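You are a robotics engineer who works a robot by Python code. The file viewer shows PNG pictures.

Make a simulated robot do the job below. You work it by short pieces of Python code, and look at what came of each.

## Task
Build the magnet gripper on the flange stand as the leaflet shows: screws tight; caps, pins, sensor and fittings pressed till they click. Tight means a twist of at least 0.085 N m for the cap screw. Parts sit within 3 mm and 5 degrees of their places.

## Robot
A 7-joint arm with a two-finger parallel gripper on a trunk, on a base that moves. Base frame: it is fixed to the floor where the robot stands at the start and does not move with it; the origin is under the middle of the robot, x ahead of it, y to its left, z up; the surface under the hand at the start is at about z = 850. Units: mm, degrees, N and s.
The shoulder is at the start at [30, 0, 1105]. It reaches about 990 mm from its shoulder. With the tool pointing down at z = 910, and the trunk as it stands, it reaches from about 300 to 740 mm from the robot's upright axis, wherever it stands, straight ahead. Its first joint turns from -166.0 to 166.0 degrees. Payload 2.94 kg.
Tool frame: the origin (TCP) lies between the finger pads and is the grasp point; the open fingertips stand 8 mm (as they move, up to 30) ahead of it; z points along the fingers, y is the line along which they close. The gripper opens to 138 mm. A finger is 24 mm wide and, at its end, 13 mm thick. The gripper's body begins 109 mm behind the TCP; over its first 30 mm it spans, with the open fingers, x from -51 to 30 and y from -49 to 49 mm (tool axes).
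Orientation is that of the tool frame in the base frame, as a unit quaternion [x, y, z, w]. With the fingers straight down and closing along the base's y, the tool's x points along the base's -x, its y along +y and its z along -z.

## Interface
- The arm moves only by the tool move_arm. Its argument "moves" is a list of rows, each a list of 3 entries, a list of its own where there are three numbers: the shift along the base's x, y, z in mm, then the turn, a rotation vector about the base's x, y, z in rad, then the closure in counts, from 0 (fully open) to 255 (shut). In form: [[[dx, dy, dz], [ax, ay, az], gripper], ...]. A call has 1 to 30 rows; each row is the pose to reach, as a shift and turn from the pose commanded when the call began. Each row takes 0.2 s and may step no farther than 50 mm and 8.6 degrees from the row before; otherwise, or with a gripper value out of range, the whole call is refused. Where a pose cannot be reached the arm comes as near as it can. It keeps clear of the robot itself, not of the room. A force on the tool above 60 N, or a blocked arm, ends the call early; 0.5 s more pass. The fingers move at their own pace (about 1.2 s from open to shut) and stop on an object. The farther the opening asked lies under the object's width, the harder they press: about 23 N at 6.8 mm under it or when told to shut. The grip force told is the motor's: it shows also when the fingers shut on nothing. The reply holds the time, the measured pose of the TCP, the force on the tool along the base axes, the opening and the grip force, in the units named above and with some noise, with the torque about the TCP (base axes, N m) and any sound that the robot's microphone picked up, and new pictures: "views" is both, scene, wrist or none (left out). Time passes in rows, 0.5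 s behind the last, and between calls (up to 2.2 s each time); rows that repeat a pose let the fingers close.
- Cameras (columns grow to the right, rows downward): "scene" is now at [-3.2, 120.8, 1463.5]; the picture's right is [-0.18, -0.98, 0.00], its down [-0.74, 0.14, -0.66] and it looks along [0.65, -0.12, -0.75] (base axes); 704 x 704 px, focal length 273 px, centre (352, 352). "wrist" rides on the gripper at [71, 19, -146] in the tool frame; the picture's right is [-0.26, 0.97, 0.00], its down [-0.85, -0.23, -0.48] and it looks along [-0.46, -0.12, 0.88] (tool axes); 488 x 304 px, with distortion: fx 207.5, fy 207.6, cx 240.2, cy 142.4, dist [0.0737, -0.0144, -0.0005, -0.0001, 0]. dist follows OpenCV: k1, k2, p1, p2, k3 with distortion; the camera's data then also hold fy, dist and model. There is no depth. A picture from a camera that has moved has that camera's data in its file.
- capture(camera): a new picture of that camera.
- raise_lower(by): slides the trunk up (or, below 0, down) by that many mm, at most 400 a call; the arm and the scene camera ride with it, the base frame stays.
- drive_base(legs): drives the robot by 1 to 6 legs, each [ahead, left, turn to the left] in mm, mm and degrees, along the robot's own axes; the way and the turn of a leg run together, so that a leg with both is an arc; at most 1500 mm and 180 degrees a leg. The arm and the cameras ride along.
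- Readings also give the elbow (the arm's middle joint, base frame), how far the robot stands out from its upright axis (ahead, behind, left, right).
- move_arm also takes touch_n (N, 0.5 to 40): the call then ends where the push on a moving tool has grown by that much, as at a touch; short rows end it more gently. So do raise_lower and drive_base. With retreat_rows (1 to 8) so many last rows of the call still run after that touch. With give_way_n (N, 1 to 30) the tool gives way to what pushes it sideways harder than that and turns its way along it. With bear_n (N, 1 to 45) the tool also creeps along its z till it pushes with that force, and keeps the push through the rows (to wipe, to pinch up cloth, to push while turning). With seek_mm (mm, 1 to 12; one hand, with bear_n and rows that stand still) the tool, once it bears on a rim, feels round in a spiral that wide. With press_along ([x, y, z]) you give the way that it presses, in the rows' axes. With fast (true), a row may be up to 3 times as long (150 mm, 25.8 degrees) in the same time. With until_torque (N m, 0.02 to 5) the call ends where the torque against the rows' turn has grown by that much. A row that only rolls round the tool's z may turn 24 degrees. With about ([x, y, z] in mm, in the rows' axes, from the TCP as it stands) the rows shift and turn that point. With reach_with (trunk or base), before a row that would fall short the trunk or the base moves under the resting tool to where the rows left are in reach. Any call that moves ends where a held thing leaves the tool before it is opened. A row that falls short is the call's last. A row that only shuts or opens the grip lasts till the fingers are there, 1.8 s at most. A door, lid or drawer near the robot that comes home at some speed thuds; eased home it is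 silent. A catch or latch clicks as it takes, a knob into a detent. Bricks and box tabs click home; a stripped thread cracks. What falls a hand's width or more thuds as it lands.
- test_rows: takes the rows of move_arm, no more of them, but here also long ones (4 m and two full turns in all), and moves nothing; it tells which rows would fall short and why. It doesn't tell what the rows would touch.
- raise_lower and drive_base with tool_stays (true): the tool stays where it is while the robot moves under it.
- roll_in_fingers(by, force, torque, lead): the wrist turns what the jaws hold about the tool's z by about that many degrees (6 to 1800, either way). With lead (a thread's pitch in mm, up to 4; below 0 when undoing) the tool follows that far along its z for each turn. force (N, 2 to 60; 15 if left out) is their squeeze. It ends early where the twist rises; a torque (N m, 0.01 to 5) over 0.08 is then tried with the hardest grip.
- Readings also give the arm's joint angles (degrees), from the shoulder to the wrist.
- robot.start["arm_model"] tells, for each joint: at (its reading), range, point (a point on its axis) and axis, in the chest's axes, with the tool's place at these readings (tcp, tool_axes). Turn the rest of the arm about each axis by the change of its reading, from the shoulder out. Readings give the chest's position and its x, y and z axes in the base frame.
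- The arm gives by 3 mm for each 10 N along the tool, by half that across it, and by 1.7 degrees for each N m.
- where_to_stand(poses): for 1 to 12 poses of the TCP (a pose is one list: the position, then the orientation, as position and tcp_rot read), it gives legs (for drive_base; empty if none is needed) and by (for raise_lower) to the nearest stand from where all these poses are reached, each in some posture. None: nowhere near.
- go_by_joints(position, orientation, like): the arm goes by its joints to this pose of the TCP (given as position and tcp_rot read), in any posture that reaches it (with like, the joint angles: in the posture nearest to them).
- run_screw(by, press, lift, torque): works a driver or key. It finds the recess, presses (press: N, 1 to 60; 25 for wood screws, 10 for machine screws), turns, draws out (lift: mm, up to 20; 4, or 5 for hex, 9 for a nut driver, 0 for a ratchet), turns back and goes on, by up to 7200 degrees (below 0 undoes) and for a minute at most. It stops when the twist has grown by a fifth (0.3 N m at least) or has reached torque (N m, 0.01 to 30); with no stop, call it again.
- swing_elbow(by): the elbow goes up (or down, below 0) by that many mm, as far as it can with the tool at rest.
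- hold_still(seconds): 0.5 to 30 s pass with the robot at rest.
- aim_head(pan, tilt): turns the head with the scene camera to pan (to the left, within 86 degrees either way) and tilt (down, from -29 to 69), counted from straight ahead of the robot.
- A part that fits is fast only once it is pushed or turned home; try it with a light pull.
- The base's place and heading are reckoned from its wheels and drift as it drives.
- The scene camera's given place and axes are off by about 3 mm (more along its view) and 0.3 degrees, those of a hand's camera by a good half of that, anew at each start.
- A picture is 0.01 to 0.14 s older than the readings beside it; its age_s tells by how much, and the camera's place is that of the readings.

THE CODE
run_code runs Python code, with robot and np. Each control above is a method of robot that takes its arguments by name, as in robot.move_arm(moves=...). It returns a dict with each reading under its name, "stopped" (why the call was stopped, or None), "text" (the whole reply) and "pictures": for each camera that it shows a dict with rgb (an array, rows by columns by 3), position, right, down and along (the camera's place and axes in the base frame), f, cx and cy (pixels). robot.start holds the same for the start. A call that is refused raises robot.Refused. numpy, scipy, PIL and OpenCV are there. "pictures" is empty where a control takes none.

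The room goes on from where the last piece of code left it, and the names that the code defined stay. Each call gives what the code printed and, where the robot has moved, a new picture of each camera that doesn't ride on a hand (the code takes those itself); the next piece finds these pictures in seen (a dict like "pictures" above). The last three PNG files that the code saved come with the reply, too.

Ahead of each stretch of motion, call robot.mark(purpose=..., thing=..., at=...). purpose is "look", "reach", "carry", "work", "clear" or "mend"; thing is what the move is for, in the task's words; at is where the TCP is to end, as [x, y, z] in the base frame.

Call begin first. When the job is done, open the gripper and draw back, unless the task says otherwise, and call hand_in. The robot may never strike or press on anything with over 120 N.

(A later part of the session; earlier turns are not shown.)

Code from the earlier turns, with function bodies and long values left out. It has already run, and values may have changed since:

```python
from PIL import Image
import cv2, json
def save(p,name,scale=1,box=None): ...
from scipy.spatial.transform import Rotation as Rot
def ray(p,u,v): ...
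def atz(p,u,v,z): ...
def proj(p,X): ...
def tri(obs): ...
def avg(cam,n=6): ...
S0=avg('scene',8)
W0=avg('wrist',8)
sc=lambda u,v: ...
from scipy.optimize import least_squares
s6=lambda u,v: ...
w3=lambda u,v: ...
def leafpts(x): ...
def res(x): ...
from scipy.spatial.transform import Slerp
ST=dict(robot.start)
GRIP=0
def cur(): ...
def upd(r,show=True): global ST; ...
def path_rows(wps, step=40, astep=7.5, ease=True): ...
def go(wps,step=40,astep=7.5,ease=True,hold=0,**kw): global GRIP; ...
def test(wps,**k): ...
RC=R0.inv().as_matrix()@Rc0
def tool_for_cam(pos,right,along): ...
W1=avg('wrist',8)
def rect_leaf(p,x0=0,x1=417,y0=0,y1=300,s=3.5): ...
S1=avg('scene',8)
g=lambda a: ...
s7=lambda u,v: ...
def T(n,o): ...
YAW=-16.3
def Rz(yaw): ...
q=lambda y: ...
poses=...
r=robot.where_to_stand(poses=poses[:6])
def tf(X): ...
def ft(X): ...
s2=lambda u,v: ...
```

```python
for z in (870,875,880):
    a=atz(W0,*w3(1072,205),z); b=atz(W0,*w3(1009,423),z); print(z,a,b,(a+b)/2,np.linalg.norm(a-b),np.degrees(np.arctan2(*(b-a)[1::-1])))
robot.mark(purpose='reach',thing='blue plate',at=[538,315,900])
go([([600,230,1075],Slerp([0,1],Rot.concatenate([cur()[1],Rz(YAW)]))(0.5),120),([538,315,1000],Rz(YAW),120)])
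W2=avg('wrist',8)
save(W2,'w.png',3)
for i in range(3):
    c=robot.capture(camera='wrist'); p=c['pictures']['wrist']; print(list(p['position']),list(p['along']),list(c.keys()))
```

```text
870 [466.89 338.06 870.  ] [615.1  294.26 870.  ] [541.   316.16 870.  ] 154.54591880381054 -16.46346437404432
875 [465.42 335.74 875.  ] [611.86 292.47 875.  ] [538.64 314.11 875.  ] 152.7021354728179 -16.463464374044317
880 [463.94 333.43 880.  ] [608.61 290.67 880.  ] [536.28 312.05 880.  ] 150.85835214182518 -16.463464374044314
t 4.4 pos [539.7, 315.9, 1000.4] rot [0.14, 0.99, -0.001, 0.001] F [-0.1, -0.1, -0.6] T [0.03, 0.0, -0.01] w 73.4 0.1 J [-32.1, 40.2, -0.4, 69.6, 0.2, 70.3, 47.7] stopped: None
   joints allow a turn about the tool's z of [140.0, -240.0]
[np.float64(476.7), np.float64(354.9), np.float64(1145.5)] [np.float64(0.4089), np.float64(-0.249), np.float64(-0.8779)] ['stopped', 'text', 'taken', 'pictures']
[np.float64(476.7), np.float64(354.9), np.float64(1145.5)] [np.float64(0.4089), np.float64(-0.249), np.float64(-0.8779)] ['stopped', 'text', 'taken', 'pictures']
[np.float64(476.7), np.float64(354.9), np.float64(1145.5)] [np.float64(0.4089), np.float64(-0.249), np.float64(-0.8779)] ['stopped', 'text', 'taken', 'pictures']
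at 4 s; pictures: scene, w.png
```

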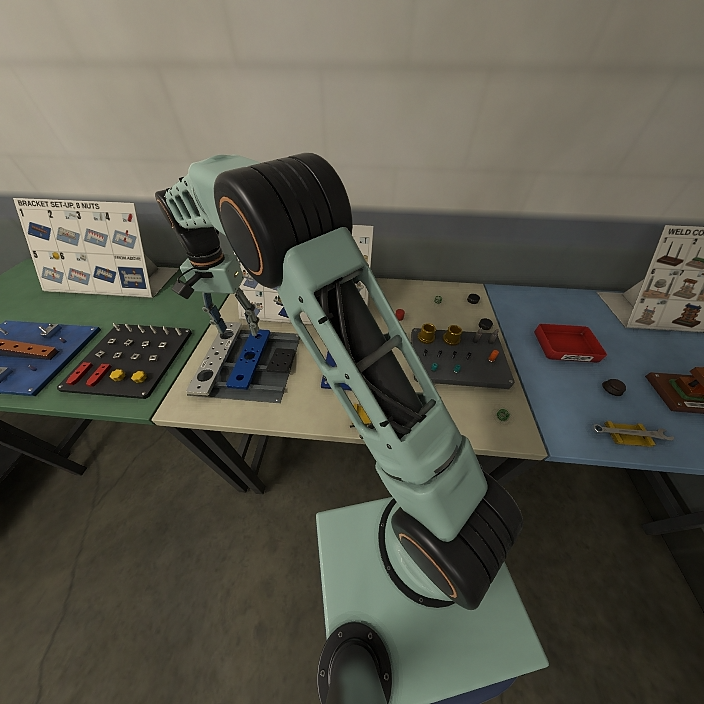

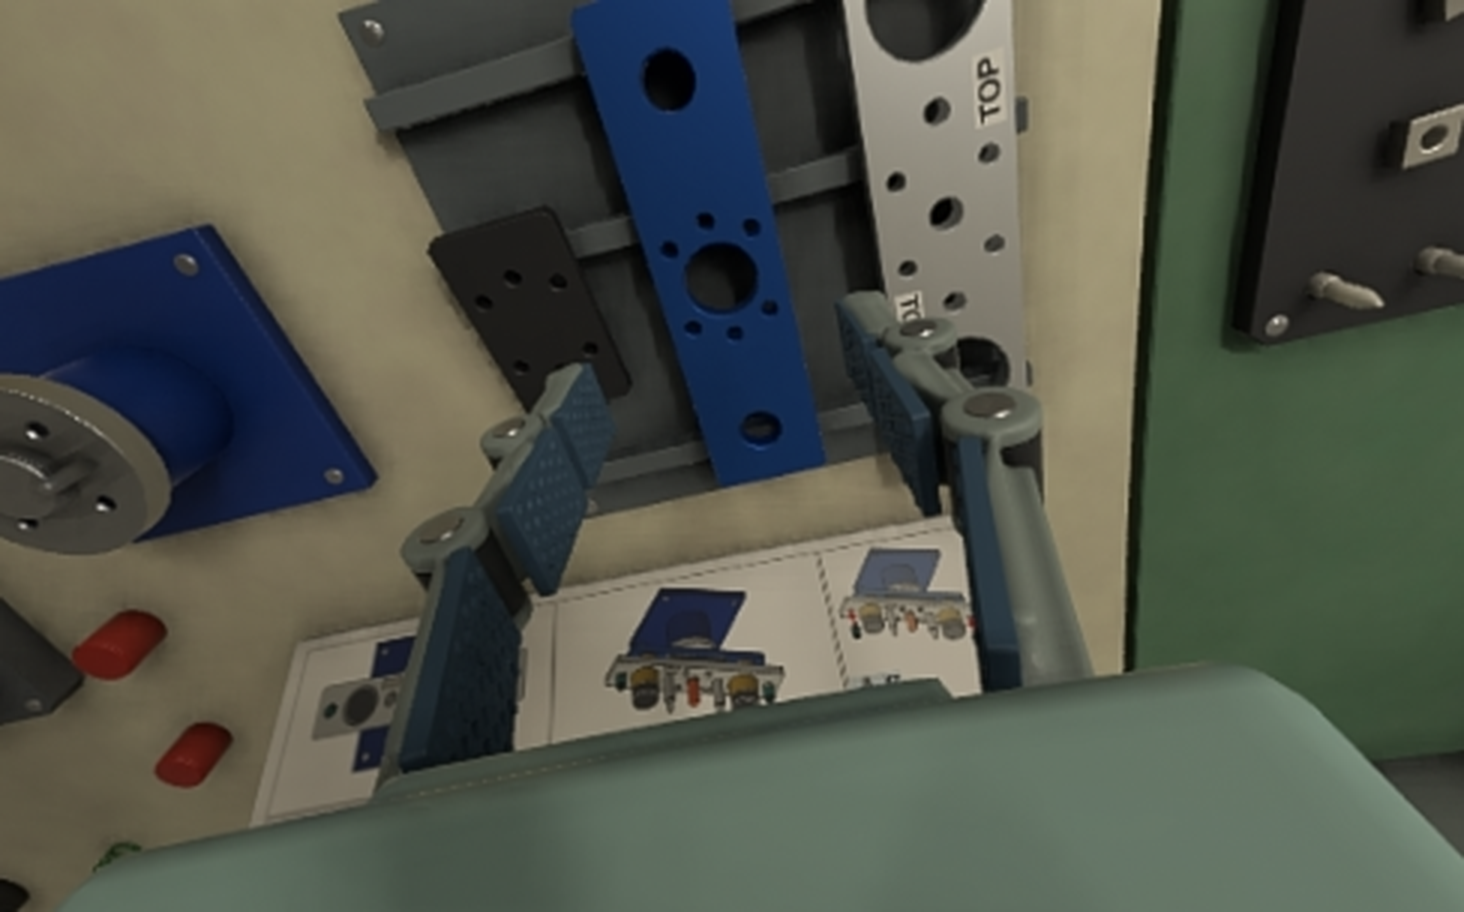

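```python
from scipy.ndimage import map_coordinates, gaussian_filter
def edge_pts(p,uv,nrm,rng,pol=0,chan=None):
    img=p.setdefault('_f',np.sqrt(p['rgb'].astype(float)/255)*255)
    ts=np.arange(-rng-1,rng+1.01,.125)
    U=uv[:,None,0]+nrm[:,None,0]*ts; V=uv[:,None,1]+nrm[:,None,1]*ts
    pr=np.stack([map_coordinates(img[...,c],[V,U],order=3,mode='nearest') for c in range(3)],-1)
    d=(pr[:,8:]-pr[:,:-8]); tt=ts[4:-4]
    if chan is not None: gm=d@np.array(chan,float)
    elif pol: gm=d.mean(-1)*pol
    else: gm=np.linalg.norm(d,axis=-1)
    ok=np.abs(tt)<=rng; gm=np.where(ok,gm,-1)
    i=gm.argmax(1); st=gm.max(1); off=tt[i]
    inside=(uv[:,0]>2)&(uv[:,0]<p['rgb'].shape[1]-3)&(uv[:,1]>2)&(uv[:,1]<p['rgb'].shape[0]-3)
    return uv+nrm*off[:,None],np.where((np.abs(off)<rng-.1)&inside,np.maximum(st,0),0)
def circ(p,X0,r0,fixr=False,arc=(0,360),rngs=(2.5,1.5,1.2),pol=0,chan=None,n=48):
    th=np.radians(np.linspace(arc[0],arc[1],n,endpoint=False)); D=np.stack([np.cos(th),np.sin(th),0*th],1)
    x=np.array([X0[0],X0[1],r0],float); z=X0[2]
    P=lambda x,dr=0:np.array([x[0],x[1],z])+((r0 if fixr else x[2])+dr)*D
    for rng in rngs:
        uv=proj(p,P(x)); Tn=np.stack([-np.sin(th),np.cos(th),0*th],1); t=proj(p,P(x)+.05*Tn)-uv
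        nr=np.stack([t[:,1],-t[:,0]],1); nr/=np.linalg.norm(nr,axis=1)[:,None]
        nr*=np.sign(((proj(p,P(x,.1))-uv)*nr).sum(1))[:,None]
        e,st=edge_pts(p,uv,nr,rng,pol,chan); w=np.sqrt(np.minimum(st/max(np.percentile(st,70),1e-6),1))
        f=lambda x:np.r_[((proj(p,P(x))-e)*nr).sum(1)*w,(x[2]-r0)*1e-3]
        r=least_squares(f,x,loss='soft_l1',f_scale=.2); x=r.x
    return np.array([x[0],x[1],z]),x[2],float(np.sqrt(np.mean(r.fun**2)))
def ortho(p,c,z,hw,hh,s=5,yaw=None):
    # top view, bench frame: up = away from the robot, left = left
    R=Rot.from_euler('z',YAW if yaw is None else yaw,degrees=True); eu=R.apply([1,0,0]); ev=R.apply([0,1,0])
    X,Y=np.meshgrid((np.arange(int(2*hw*s))+.5)/s-hw,(np.arange(int(2*hh*s))+.5)/s-hh)
    P=np.array([c[0],c[1],z])-X.reshape(-1,1)*ev-Y.reshape(-1,1)*eu
    uv=proj(p,P).astype(np.float32)
    return cv2.remap(p['rgb'],uv[:,0].reshape(X.shape),uv[:,1].reshape(X.shape),cv2.INTER_CUBIC)
def ring(X,r,n=72):
    th=np.linspace(0,2*np.pi,n); return np.array(X)+r*np.stack([np.cos(th),np.sin(th),0*th],1)
def show(p,name,curves=(),box=None,s=3,gam=.75,pts=()):
    H,Wd=p['rgb'].shape[:2]; box=box or (0,0,Wd,H)
    a=np.array(Image.fromarray(p['rgb']).crop(box).resize(((box[2]-box[0])*s,(box[3]-box[1])*s),Image.BICUBIC))
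    a=np.clip((a/220.)**gam*255,0,255).astype(np.uint8)
    cv=lambda C:(proj(p,C)+.5-np.array(box[:2]))*s-.5
    for C in curves: cv2.polylines(a,[np.round(cv(C)*16).astype(np.int32)],False,(255,0,255),1,cv2.LINE_AA,4)
    for X in pts: cv2.drawMarker(a,tuple(int(round(t)) for t in cv(X)[0]),(0,255,0),cv2.MARKER_CROSS,9,1)
    if name: Image.fromarray(a).save(name)
    return a
def pix(box,s,u,v): return box[0]+(u+.5)/s-.5, box[1]+(v+.5)/s-.5
OBS={}
def ob(name,vn,u,v,z,r,**k):
    p=globals()[vn]; X,rr,e=circ(p,atz(p,*w3(u,v),z),r,**k); OBS.setdefault(name,{})[vn]=proj(p,X)[0]; print(name,vn,X,round(rr,2),round(e,2)); return X,rr
ob('bn','W0',1072,205,876,10);ob('bn','W2',669,79,876,10)
ob('bf','W0',1009,423,876,10);ob('bf','W2',760,428,876,10)
ob('bc','W2',720,277,876,16)
ob('sp1','W0',1208,265,878,5);ob('sp1','W2',936,110,878,5)
ob('sc','W0',1184,321,878,6);ob('sc','W2',946,212,878,6)
ob('ss1','W0',1167,297,878,3.3);ob('ss1','W2',896,181,878,3.3)
ob('ss2','W0',1224,296,878,3.3);ob('ss2','W2',989,152,878,3.3)
ob('ss3','W0',1202,347,878,3.3);ob('ss3','W2',994,243,878,3.3)
for n,a,b in [('k1',(882,299),(484,302)),('k2',(911,289),(513,278)),('k3',(936,299),(559,282)),('k4',(874,344),(521,367)),('k6',(924,345),(590,348))]:
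    ob(n,'W0',*a,876,3.3);ob(n,'W2',*b,876,3.3)
ob('b1','W0',708,225,865,4);ob('b1','W2',185,264,865,4)
ob('b4','W0',706,383,865,4);ob('b4','W2',333,476,865,4)
ob('f1','W0',641,312,930,3);ob('f1','W2',37,431,930,3)
ob('f2','W0',640,366,930,3);ob('f2','W2',105,504,930,3)
for n,o in OBS.items():
    if len(o)>1: print(n,*tri([(globals()[k],*v) for k,v in o.items()]))
p,R=cur(); print(R.inv().apply(W2['position']-p))
```

```text
bn W0 [465.59 335.02 876.  ] 9.64 0.15
bn W2 [466.46 338.   876.  ] 9.46 0.19
bf W0 [611.07 292.16 876.  ] 9.39 0.17
bf W2 [612.22 294.8  876.  ] 9.6 0.18
bc W2 [539.15 316.27 876.  ] 15.75 0.19
sp1 W0 [525.85 414.59 878.  ] 3.94 0.2
sp1 W2 [527.34 418.58 878.  ] 4.4 0.16
sc W0 [562.16 404.37 878.  ] 5.91 0.17
sc W2 [563.87 408.82 878.  ] 6.04 0.25
ss1 W0 [540.77 391.82 878.  ] 2.82 0.15
ss1 W2 [542.1  396.01 878.  ] 3.28 0.14
ss2 W0 [549.83 425.83 878.  ] 2.83 0.13
ss2 W2 [551.21 430.21 878.  ] 3.46 0.17
ss3 W0 [583.89 416.66 878.  ] 3.11 0.18
ss3 W2 [585.16 420.75 878.  ] 3.58 0.24
k1 W0 [494.25 214.8  876.  ] -0.01 0.16
k1 W2 [494.27 221.77 876.  ] 3.02 0.19
k2 W0 [490.85 235.79 876.  ] 1.93 0.11
k2 W2 [492.01 239.87 876.  ] 3.03 0.2
k3 W0 [502.49 250.81 876.  ] 2.16 0.17
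k3 W2 [503.37 255.61 876.  ] 3.22 0.17
k4 W0 [522.54 206.16 876.  ] 2.0 0.09
k4 W2 [525.92 216.   876.  ] 2.81 0.16
k6 W0 [533.73 238.01 876.  ] 0.02 0.25
k6 W2 [535.21 248.59 876.  ] 2.9 0.14
b1 W0 [415.4  116.78 865.  ] 2.01 0.22
b1 W2 [418.83 119.2  865.  ] 4.6 0.09
b4 W0 [523.15  84.75 865.  ] 2.36 0.37
b4 W2 [526.66  87.4  865.  ] 4.54 0.15
f1 W0 [442.55  67.44 930.  ] 2.15 0.2
f1 W2 [446.54  73.88 930.  ] 0.14 0.15
f2 W0 [476.9   55.81 930.  ] -0.0 0.12
f2 W2 [478.38  64.91 930.  ] 0.09 0.29
bn [466.62 337.47 871.27] [0.4, 0.4]
bf [614.26 293.84 871.44] [0.2, 0.2]
sp1 [529.28 420.43 869.46] [0.4, 0.4]
sc [567.28 410.78 868.01] [0.1, 0.1]
ss1 [544.53 397.18 869.39] [0.3, 0.3]
ss2 [554.36 432.81 868.12] [0.4, 0.4]
ss3 [589.21 423.04 868.5 ] [0.2, 0.2]
k1 [496.04 216.8  867.43] [1.3, 1.3]
k2 [492.59 237.24 870.23] [0.3, 0.3]
k3 [504.54 252.81 869.21] [0.6, 0.6]
k4 [528.68 208.44 861.51] [0.1, 0.1]
k6 [539.66 241.9  860.5 ] [1.1, 1.1]
b1 [417.06 116.11 860.67] [1.0, 1.0]
b4 [526.33  83.78 860.43] [1.2, 1.2]
f1 [445.03  65.81 923.45] [0.7, 0.7]
f2 [479.    54.28 922.52] [0.6, 0.6]
[  71.02   19.75 -145.29]
at 4 s; pictures: none, as the robot has not moved
```

```python
YAW=-16.45
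def grid(a,hw,hh,s,step=10):
    a=np.clip((a/220.)**.7*255,0,255).astype(np.uint8).copy()
    for k in range(-int(hw//step),int(hw//step)+1):
        x=int(round((hw-k*step)*s)); cv2.line(a,(x,0),(x,10),(255,255,0),1); cv2.putText(a,str(k*step),(x-10,22),0,.35,(255,255,0))
        for j in range(-int(hh//step),int(hh//step)+1): cv2.circle(a,(x,int(round((hh-j*step)*s))),1,(255,0,0),-1)
    for j in range(-int(hh//step),int(hh//step)+1):
        y=int(round((hh-j*step)*s)); cv2.putText(a,str(j*step),(2,y+4),0,.35,(255,255,0))
    return a
def top(p,c,z,hw,hh,s=5,step=10,yaw=None): return grid(ortho(p,c,z,hw,hh,s,yaw),hw,hh,s,step)
save(top(W2,[540.4,315.65],871,150,120,4.5),'o.png')
```

```text
at 4 s; pictures: o.png
```

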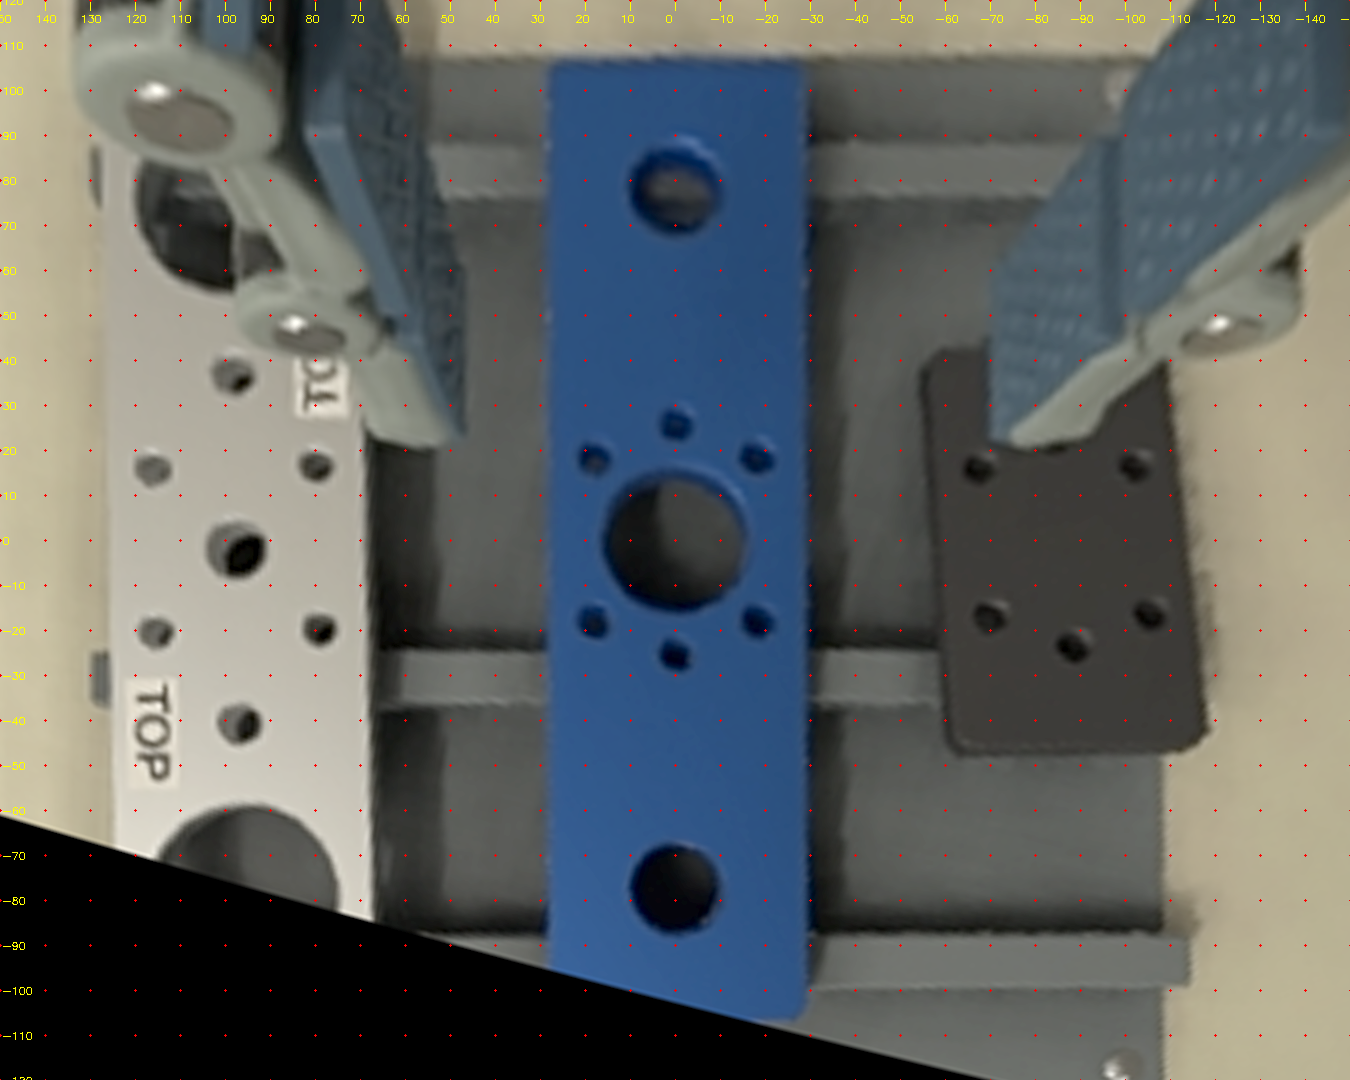

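```python
go([([539.5,316.2,925],Rz(YAW),128)])
W3=avg('wrist',8)
p,R=cur(); print(R.inv().apply(W3['position']-p))
for i in range(3):
    r=robot.test_rows(moves=[[[0,0,0],[0,0,0],128]]); 
print(r.keys())
show(W3,'w.png')
```

```text
t 5.3 pos [537.1, 318.3, 924.2] rot [0.144, 0.99, -0.001, 0.0] F [-0.9, 0.2, -0.7] T [0.0, 0.0, -0.02] w 68.5 0.1 J [-32.4, 44.5, -0.5, 74.9, 0.3, 60.6, 48.4] stopped: None
   joints allow a turn about the tool's z of [150.0, -250.0]
[  71.99   19.2  -144.86]
dict_keys(['stopped', 'text', 'every row is in reach', 'pictures'])
at 5 s; pictures: scene, w.png
```

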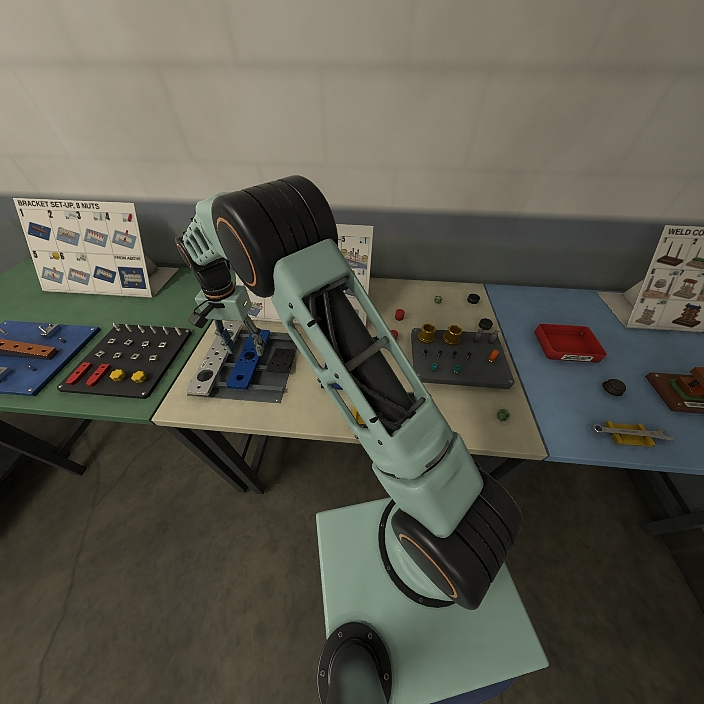

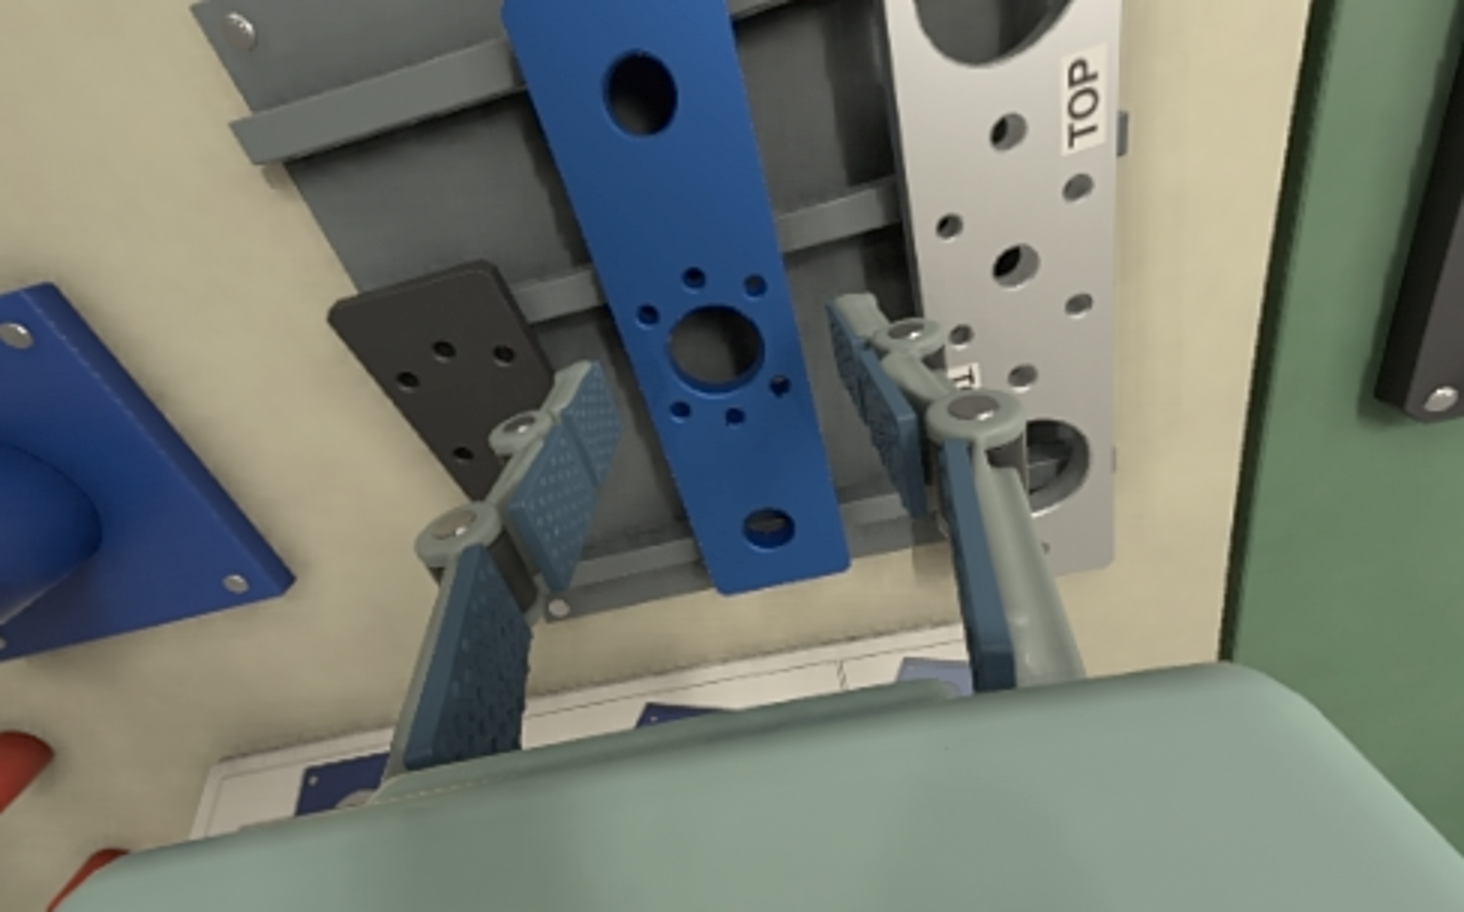

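```python
print(ST['text'])
ob('bn','W3',640,93,876,10);ob('bf','W3',768,527,876,10);ob('bc','W3',715,349,876,16)
ob('sp1','W3',1008,131,878,4.5);ob('sc','W3',1016,264,878,6);ob('ss1','W3',949,226,878,3.3);ob('ss2','W3',1078,186,878,3.3);ob('ss3','W3',1079,304,878,3.3)
ob('k1','W3',408,381,876,3.3);ob('k2','W3',444,350,876,3.3);ob('k3','W3',504,354,876,3.3);ob('k4','W3',463,454,876,3.3)
ob('b1','W3',14,335,865,4.5);ob('b4','W3',235,583,865,4.5)
for n,a,b in [('d1',(706,220),(694,277)),('d2',(751,227),(755,285)),('d3',(769,308),(780,385)),('d4',(735,333),(735,416)),('d5',(693,328),(680,410)),('d6',(669,249),(648,315))]:
    ob(n,'W2',*a,876,3.3);ob(n,'W3',*b,876,3.3)
for n,o in OBS.items():
    if 'W3' in o and 'W2' in o: print(n,*tri([(globals()[k],*v) for k,v in o.items() if k!='W0']))
```

```text
t: 5.3
position: [537.1, 318.3, 924.2]
tcp_rot: [0.144, 0.99, -0.001, 0.0]
force: [-0.9, 0.2, -0.7]
wrist_torque: [0.0, 0.0, -0.02]
width: 68.5
grip_force: 0.1
joint angles: [-32.4, 44.5, -0.5, 74.9, 0.3, 60.6, 48.4]
elbow: [262.9, 147.2, 1338.5]
joints allow a turn about the tool's z of: [150.0, -250.0]
trunk travel left (down, up): [-325.0, 129.0]
robot x, y, heading: [1.0, 1.5, 0.0]
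stands out: [590.0, 283.0, 379.0, 283.0]
chest position: [0.6, -0.1, 1104.2]
chest axes: [[1.0, 0.0, 0.0], [0.0, 1.0, 0.0], [0.0, 0.0, 1.0]]
head pan, tilt: [-10.4, 48.9]
bn W3 [464.95 337.46 876.  ] 9.45 0.43
bf W3 [609.44 294.7  876.  ] 9.73 0.22
bc W3 [537.01 316.03 876.  ] 15.69 0.26
sp1 W3 [524.97 417.31 878.  ] 4.45 0.21
sc W3 [561.29 407.51 878.  ] 6.29 0.25
ss1 W3 [539.75 395.07 878.  ] 3.35 0.26
ss2 W3 [548.82 428.76 878.  ] 3.59 0.32
ss3 W3 [582.5  419.54 878.  ] 3.48 0.36
k1 W3 [492.04 223.38 876.  ] 2.87 0.19
k2 W3 [490.23 241.01 876.  ] 2.98 0.23
k3 W3 [501.37 256.27 876.  ] 3.0 0.15
k4 W3 [522.81 218.88 876.  ] 2.69 0.18
b1 W3 [417.76 122.1  865.  ] 4.46 0.11
b4 W3 [524.25  90.61 865.  ] 4.55 0.12
d1 W2 [515.15 323.57 876.  ] 3.09 0.26
d1 W3 [513.04 322.98 876.  ] 3.33 0.16
d2 W2 [527.05 338.45 876.  ] 3.41 0.23
d2 W3 [525.02 337.92 876.  ] 3.43 0.16
d3 W2 [560.82 328.31 876.  ] 3.41 0.1
d3 W3 [559.46 327.69 876.  ] 3.08 0.49
d4 W2 [563.05 309.11 876.  ] 3.23 0.11
d4 W3 [560.76 308.83 876.  ] 3.14 0.15
d5 W2 [551.15 294.41 876.  ] 3.19 0.21
d5 W3 [548.78 294.14 876.  ] 3.21 0.16
d6 W2 [517.09 304.19 876.  ] 3.24 0.14
d6 W3 [515.12 304.03 876.  ] 3.25 0.1
bn [466.44 339.23 894.02] [0.7, 0.7]
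bf [617.41 291.76 865.1 ] [0.7, 0.7]
bc [541.81 313.77 862.69] [0.7, 0.7]
sp1 [531.64 424.54 854.07] [0.4, 0.4]
sc [570.38 412.77 858.14] [0.1, 0.1]
ss1 [547.73 399.58 854.98] [0.0, 0.0]
ss2 [556.44 435.75 858.88] [0.2, 0.2]
ss3 [591.73 424.77 861.8 ] [0.0, 0.0]
k1 [493.95 216.71 866.13] [1.0, 1.0]
k2 [491.71 236.17 867.69] [0.8, 0.8]
k3 [503.3  252.51 868.31] [0.9, 0.9]
k4 [528.26 206.47 858.21] [1.0, 1.0]
b1 [416.24 112.14 856.46] [0.8, 0.8]
b4 [527.66  77.31 854.66] [0.9, 0.9]
d1 [516.24 321.46 863.67] [0.9, 0.9]
d2 [530.07 336.74 858.18] [0.7, 0.7]
d3 [562.85 327.1  868.84] [0.5, 0.5]
d4 [566.45 306.49 864.23] [0.7, 0.7]
d5 [553.43 291.4  865.6 ] [0.9, 0.9]
d6 [517.87 301.86 866.3 ] [0.8, 0.8]
at 5 s; pictures: none, as the robot has not moved
```

```python
a=show(W3,None,box=(165,85,315,205),s=9)
save(a,'w.png')
save(top(W3,[537.3,315.9],875,45,115,6),'o.png')
a=show(W0,None,box=(110,125,190,205),s=9);b=show(W0,None,box=(310,80,390,160),s=9)
save(np.hstack([a,b]),'w0.png')
```

```text
at 5 s; pictures: w.png, o.png, w0.png
```

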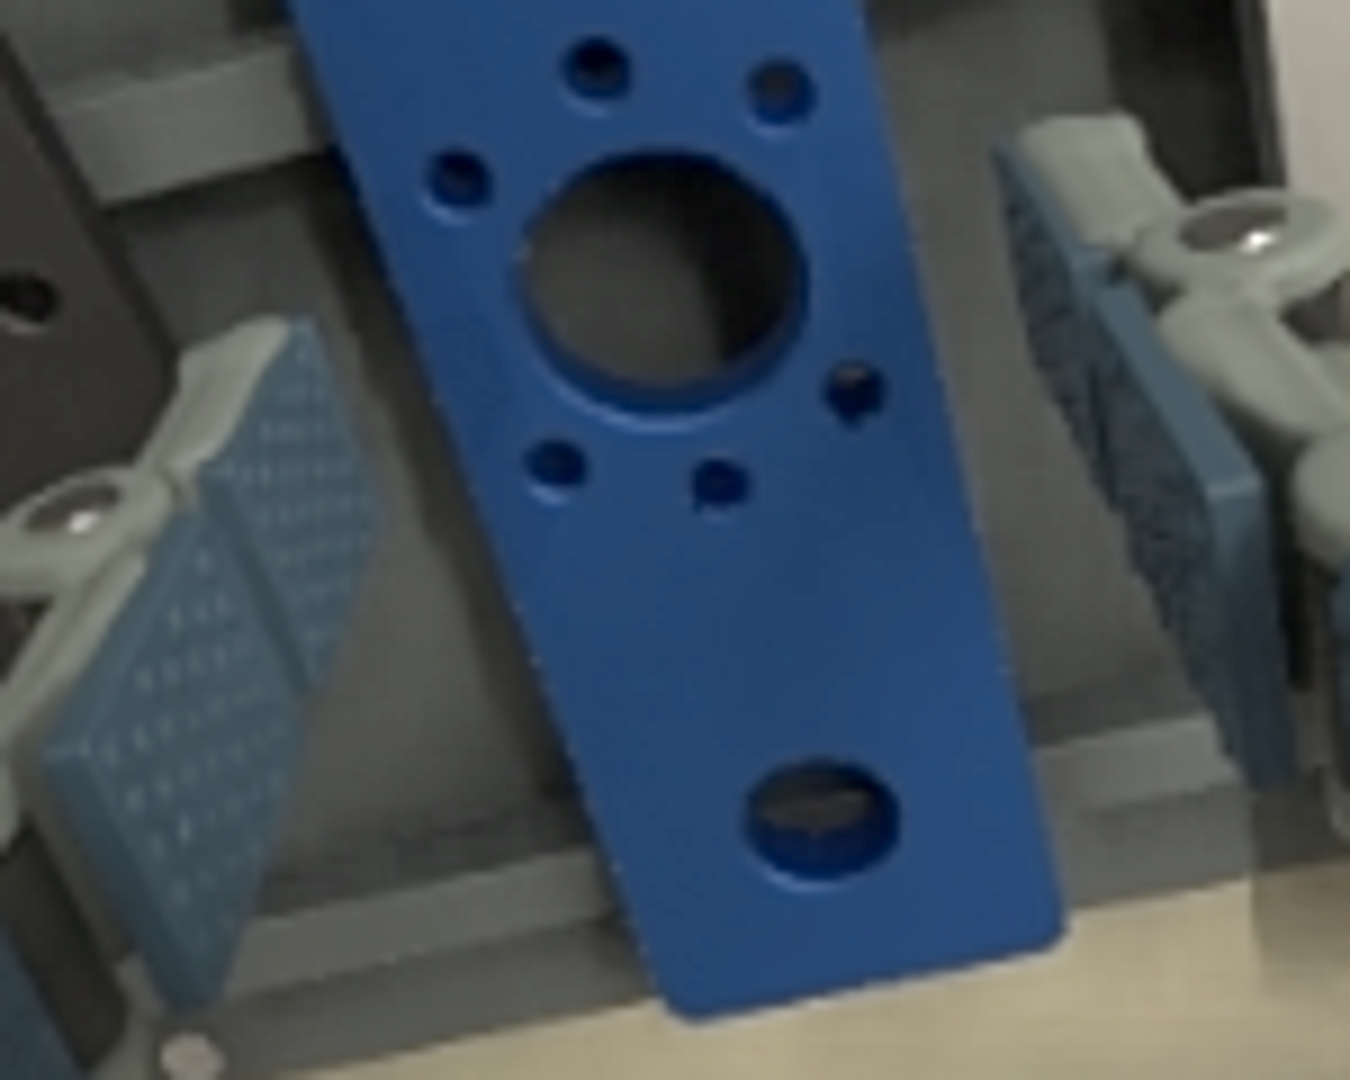

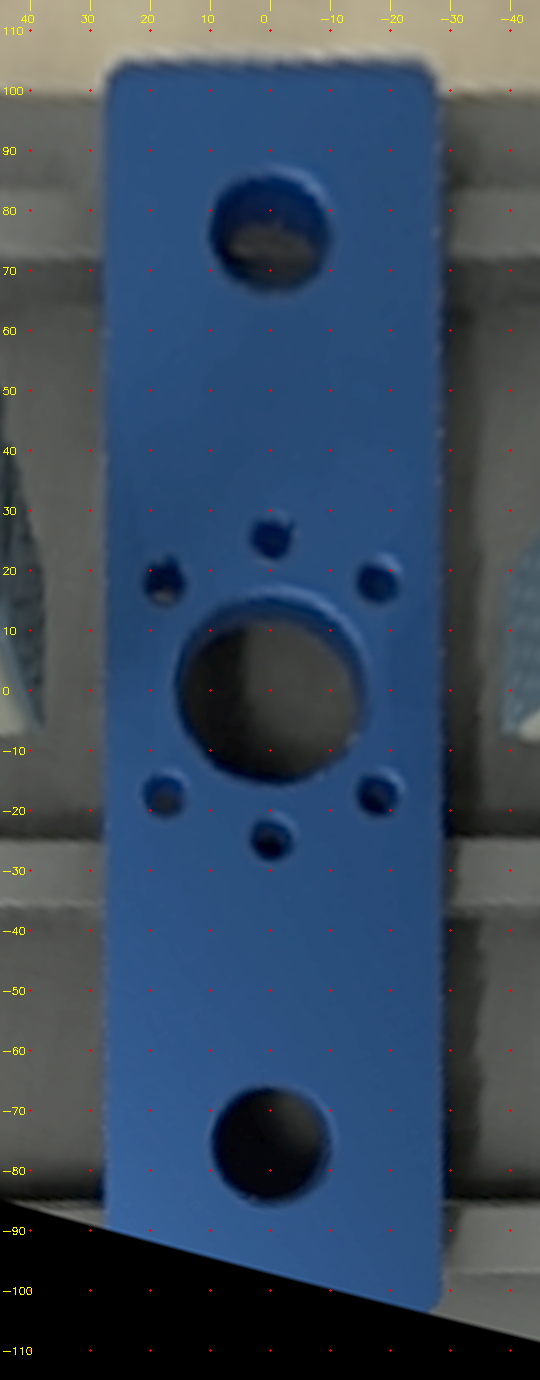

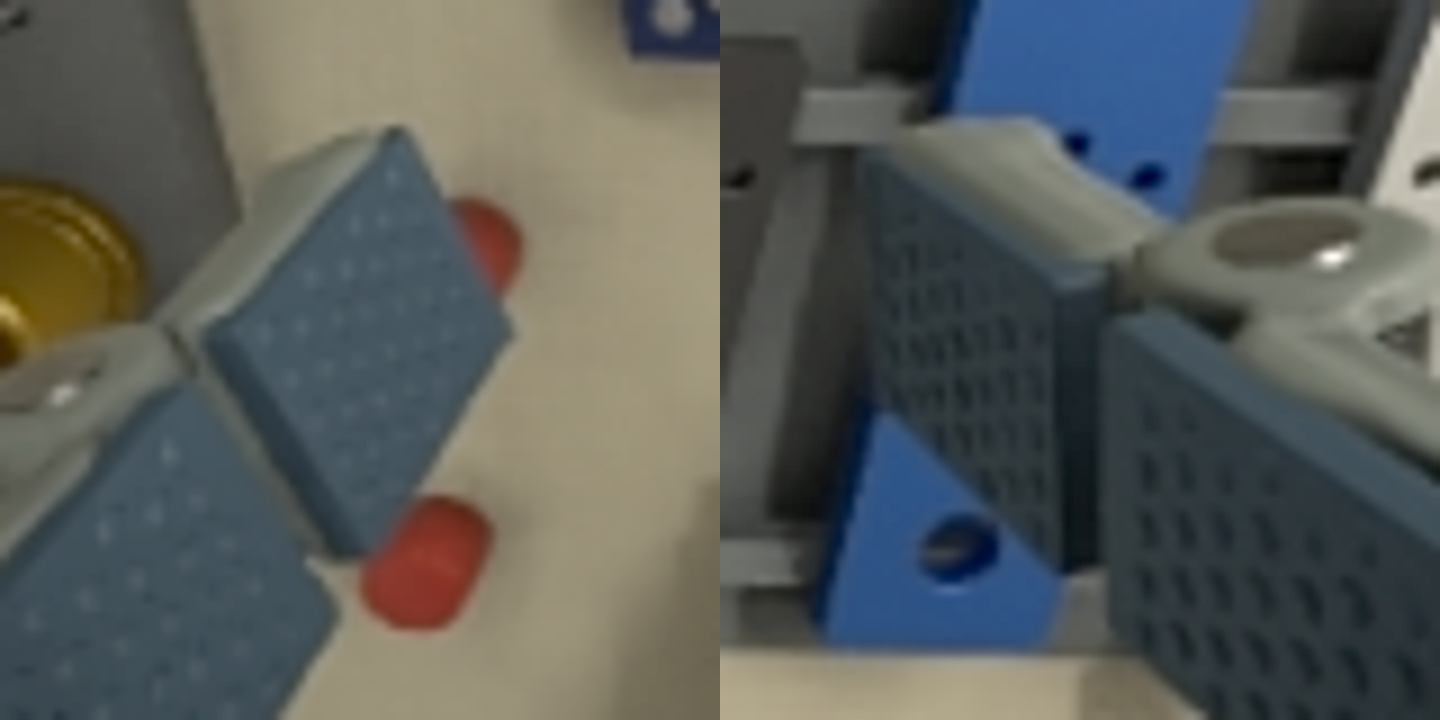

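```python
def camR(p): return np.stack([p['right'],p['down'],p['along']],1)
PC=np.array([71.,19.2,-145.7])
def toolcam(p):
    d=dict(p); d['position']=PC; d['right'],d['down'],d['along']=RC.T; return d
TC=toolcam(W0)
def atplane(p,uv,ax,val):
    o,d=ray(p,*uv); return o+d*(val-o[ax])/d[ax]
B=(165,85)
for n,uv,x,y in [('L near',pix(B,9,308,316),12,-34.25),('L far',pix(B,9,385,510),-12,-34.25),('R near',pix(B,9,990,148),12,34.25),('R far',pix(B,9,1030,330),-12,34.25),
   ('L0 near',pix((110,125),9,400,127),12,-69),('L0 far',pix((110,125),9,515,335),-12,-69),('R0 near',pix((310,80),9,140,150),12,69),('R0 far',pix((310,80),9,150,345),-12,69)]:
    print(n,atplane(TC,uv,0,x),atplane(TC,uv,1,y))
```

```text
L near [ 12.  -35.4  29.9] [ 13.25 -34.25  26.18]
L far [-12.   -36.18  32.31] [ -9.11 -34.25  26.12]
R near [12.   33.65 26.67] [ 9.53 34.25 33.88]
R far [-12.    34.95  37.18] [-8.33 34.25 29.08]
L0 near [ 12.   -71.57  10.95] [ 13.67 -69.     6.52]
L0 far [-12.   -71.07  10.64] [-10.09 -69.     7.05]
R0 near [12.   68.48  7.46] [11.38 69.    9.07]
R0 far [-12.    72.18  20.25] [-7.01 69.   10.29]
at 5 s; pictures: none, as the robot has not moved
```

```python
SAMP=[]
for pic,pos,qq in [(W0,[413.9,124.3,1144.5],[-0.001,1.0,-0.001,0.001]),(W1,[686.5,156.1,1076.2],[0.017,0.959,-0.078,0.27]),(W2,[539.7,315.9,1000.4],[0.14,0.99,-0.001,0.001]),(W3,[537.1,318.3,924.2],[0.144,0.99,-0.001,0.0])]:
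    R=Rot.from_quat(qq); SAMP.append((R.inv()*Rot.from_matrix(camR(pic)),R.inv().apply(pic['position']-np.array(pos))))
RC=Rot.concatenate([s[0] for s in SAMP]).mean().as_matrix(); print(RC.round(4),[np.degrees((s[0]*Rot.from_matrix(RC).inv()).as_rotvec()) for s in SAMP],[s[1] for s in SAMP])
PC=np.array([71.,19.2,-145.5])
def tool_of(p):
    R=Rot.from_matrix(camR(p)@RC.T); return p['position']-R.apply(PC),R
def sync():
    global CUR,LW
    LW=robot.capture(camera='wrist')['pictures']['wrist']; CUR=tool_of(LW); return CUR
def cur(): return CUR
def yawof(R):
    x=R.apply([-1,0,0]); return np.degrees(np.arctan2(x[1],x[0]))
LOG=[]
def upd(r,show=True):
    global ST
    ST=r; p,R=sync(); Rq=Rot.from_quat(r['tcp_rot'])
    SAMP.append((Rq.inv()*Rot.from_matrix(camR(LW)),Rq.inv().apply(LW['position']-np.array(r['position']))))
    LOG.append((r['t'],p,R,r['joint angles'],r['force']))
    if show:
        print('t',r.get('t'),'P',p,'yaw %.2f'%yawof(R),'zaxis',(R.apply([0,0,1])*57.3)[:2],'(read',r['position'],') F',r['force'],'T',r['wrist_torque'],'w',r['width'],r['grip_force'],'J',r['joint angles'],'stopped:',r['stopped'])
        for k in r:
            if k not in ('stopped','t','position','tcp_rot','force','wrist_torque','width','grip_force','joint angles','elbow','trunk travel left (down, up)','robot x, y, heading','stands out','chest position','chest axes','head pan, tilt','pictures','text','arm_model',"joints allow a turn about the tool's z of"): print('  ',k,r[k])
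    return r
p,R=sync(); print(p,yawof(R))
tgt=np.array([537.3,315.9,895.5])-Rz(YAW).apply([0.5,-0.9,0]); print(tgt)
robot.mark(purpose='reach',thing='blue plate',at=list(map(float,tgt)))
go([(tgt,Rz(YAW),128)],touch_n=8)
W4=avg('wrist',4)
save(top(W4,[537.3,315.9],875,60,115,5),'o.png')
```

```text
[[-0.26 -0.85 -0.46]
 [ 0.96 -0.23 -0.12]
 [-0.   -0.48  0.88]] [array([-0.1 ,  0.07,  0.1 ]), array([ 0.13, -0.05, -0.03]), array([ 0.04, -0.01, -0.07]), array([-0.08, -0.02, -0.  ])] [array([  70.37,   19.45, -144.78]), array([  72.28,   20.25, -145.28]), array([  71.02,   19.75, -145.29]), array([  71.99,   19.2 , -144.86])]
[536.25 318.76 923.56] -16.548408841101775
[538.03 316.62 895.5 ]
t 6.8 P [540.48 315.63 895.55] yaw -16.49 zaxis [ 0.02 -0.04] (read [540.4, 315.6, 895.3] ) F [0.2, 0.2, 0.0] T [-0.03, 0.0, 0.0] w 68.5 0.0 J [-32.0, 46.8, -0.5, 75.6, 0.4, 57.6, 48.0] stopped: None
at 7 s; pictures: scene, o.png
```

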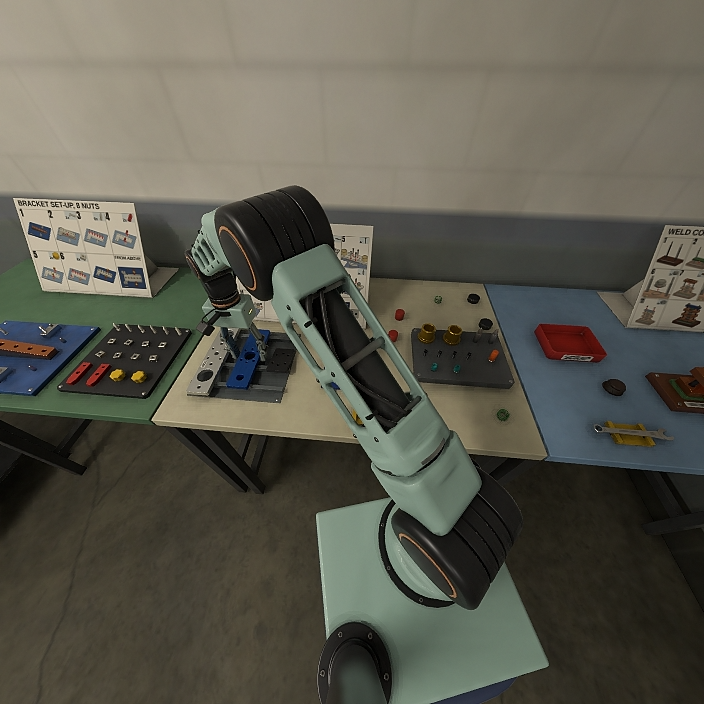

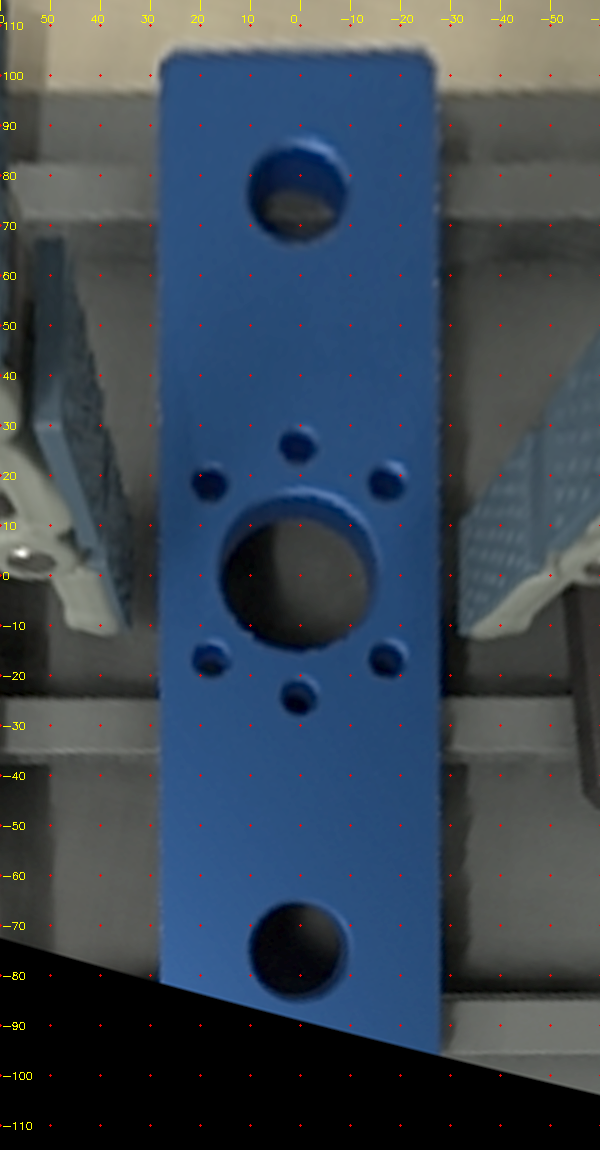

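```python
CMD=(np.array([540.3,314.9,894.8]),Rz(YAW))
def cur(): return CMD
def go(wps,step=40,astep=7.5,ease=True,hold=0,**kw):
    global GRIP,CMD
    rows=path_rows(wps,step,astep,ease); rows+= [rows[-1]]*hold
    assert len(rows)<=30,len(rows)
    kw.setdefault('views','none')
    r=robot.move_arm(moves=rows,**kw); GRIP=rows[-1][2]
    CMD=(CMD[0]+np.array(rows[-1][0]),Rot.from_rotvec(rows[-1][1])*CMD[1])
    upd(r)
    if r['stopped'] or 'bear_n' in kw or 'give_way_n' in kw:
        CMD=(CUR[0].copy(),CUR[1])
    else: print('   err',CUR[0]-CMD[0],np.degrees((CUR[1]*CMD[1].inv()).as_rotvec()))
    return r
def grip(g,**kw): return go([(CMD[0],None,g)],**kw)
EU=ft([1,0,0]);EV=ft([0,1,0]);EZ=np.array([0,0,1.])
def mark(p,t,at): robot.mark(purpose=p,thing=t,at=[round(float(a),1) for a in at])
FL=np.array([456.5,45.,925])
grip(255)
W5=avg('wrist',4)
assert 50<ST['width']<60
mid=FL+EV*105+EU*25; mid[2]=1005
mark('carry','blue plate',[FL[0],FL[1],965])
go([(CMD[0]+[0,0,12],),(CMD[0]+[-4,-12,50],),(CMD[0]+[-15,-70,95],),(mid,)])
W6=avg('wrist',6)
show(W6,'w.png')
```

```text
t 7.8 P [540.5  315.71 895.55] yaw -16.41 zaxis [ 0.04 -0.01] (read [540.4, 315.7, 895.3] ) F [1.3, 0.2, 0.7] T [-0.04, 0.0, 0.02] w 55.9 22.7 J [-32.0, 46.8, -0.5, 75.6, 0.4, 57.6, 47.9] stopped: None
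   mean force [-0.01, 0.25, -0.2]
   err [0.2  0.81 0.75] [-0.01 -0.04  0.04]
t 10.1 P [ 511.6   139.62 1004.6 ] yaw -16.45 zaxis [0.05 0.1 ] (read [510.4, 138.1, 1005.7] ) F [0.7, -0.3, -2.4] T [-0.02, 0.01, -0.01] w 55.9 22.4 J [-18.2, 24.1, -2.7, 95.2, 1.2, 60.6, 31.5] stopped: None
   err [ 1.38  1.   -0.4 ] [ 0.1  -0.05 -0.  ]
at 10 s; pictures: scene, w.png
```

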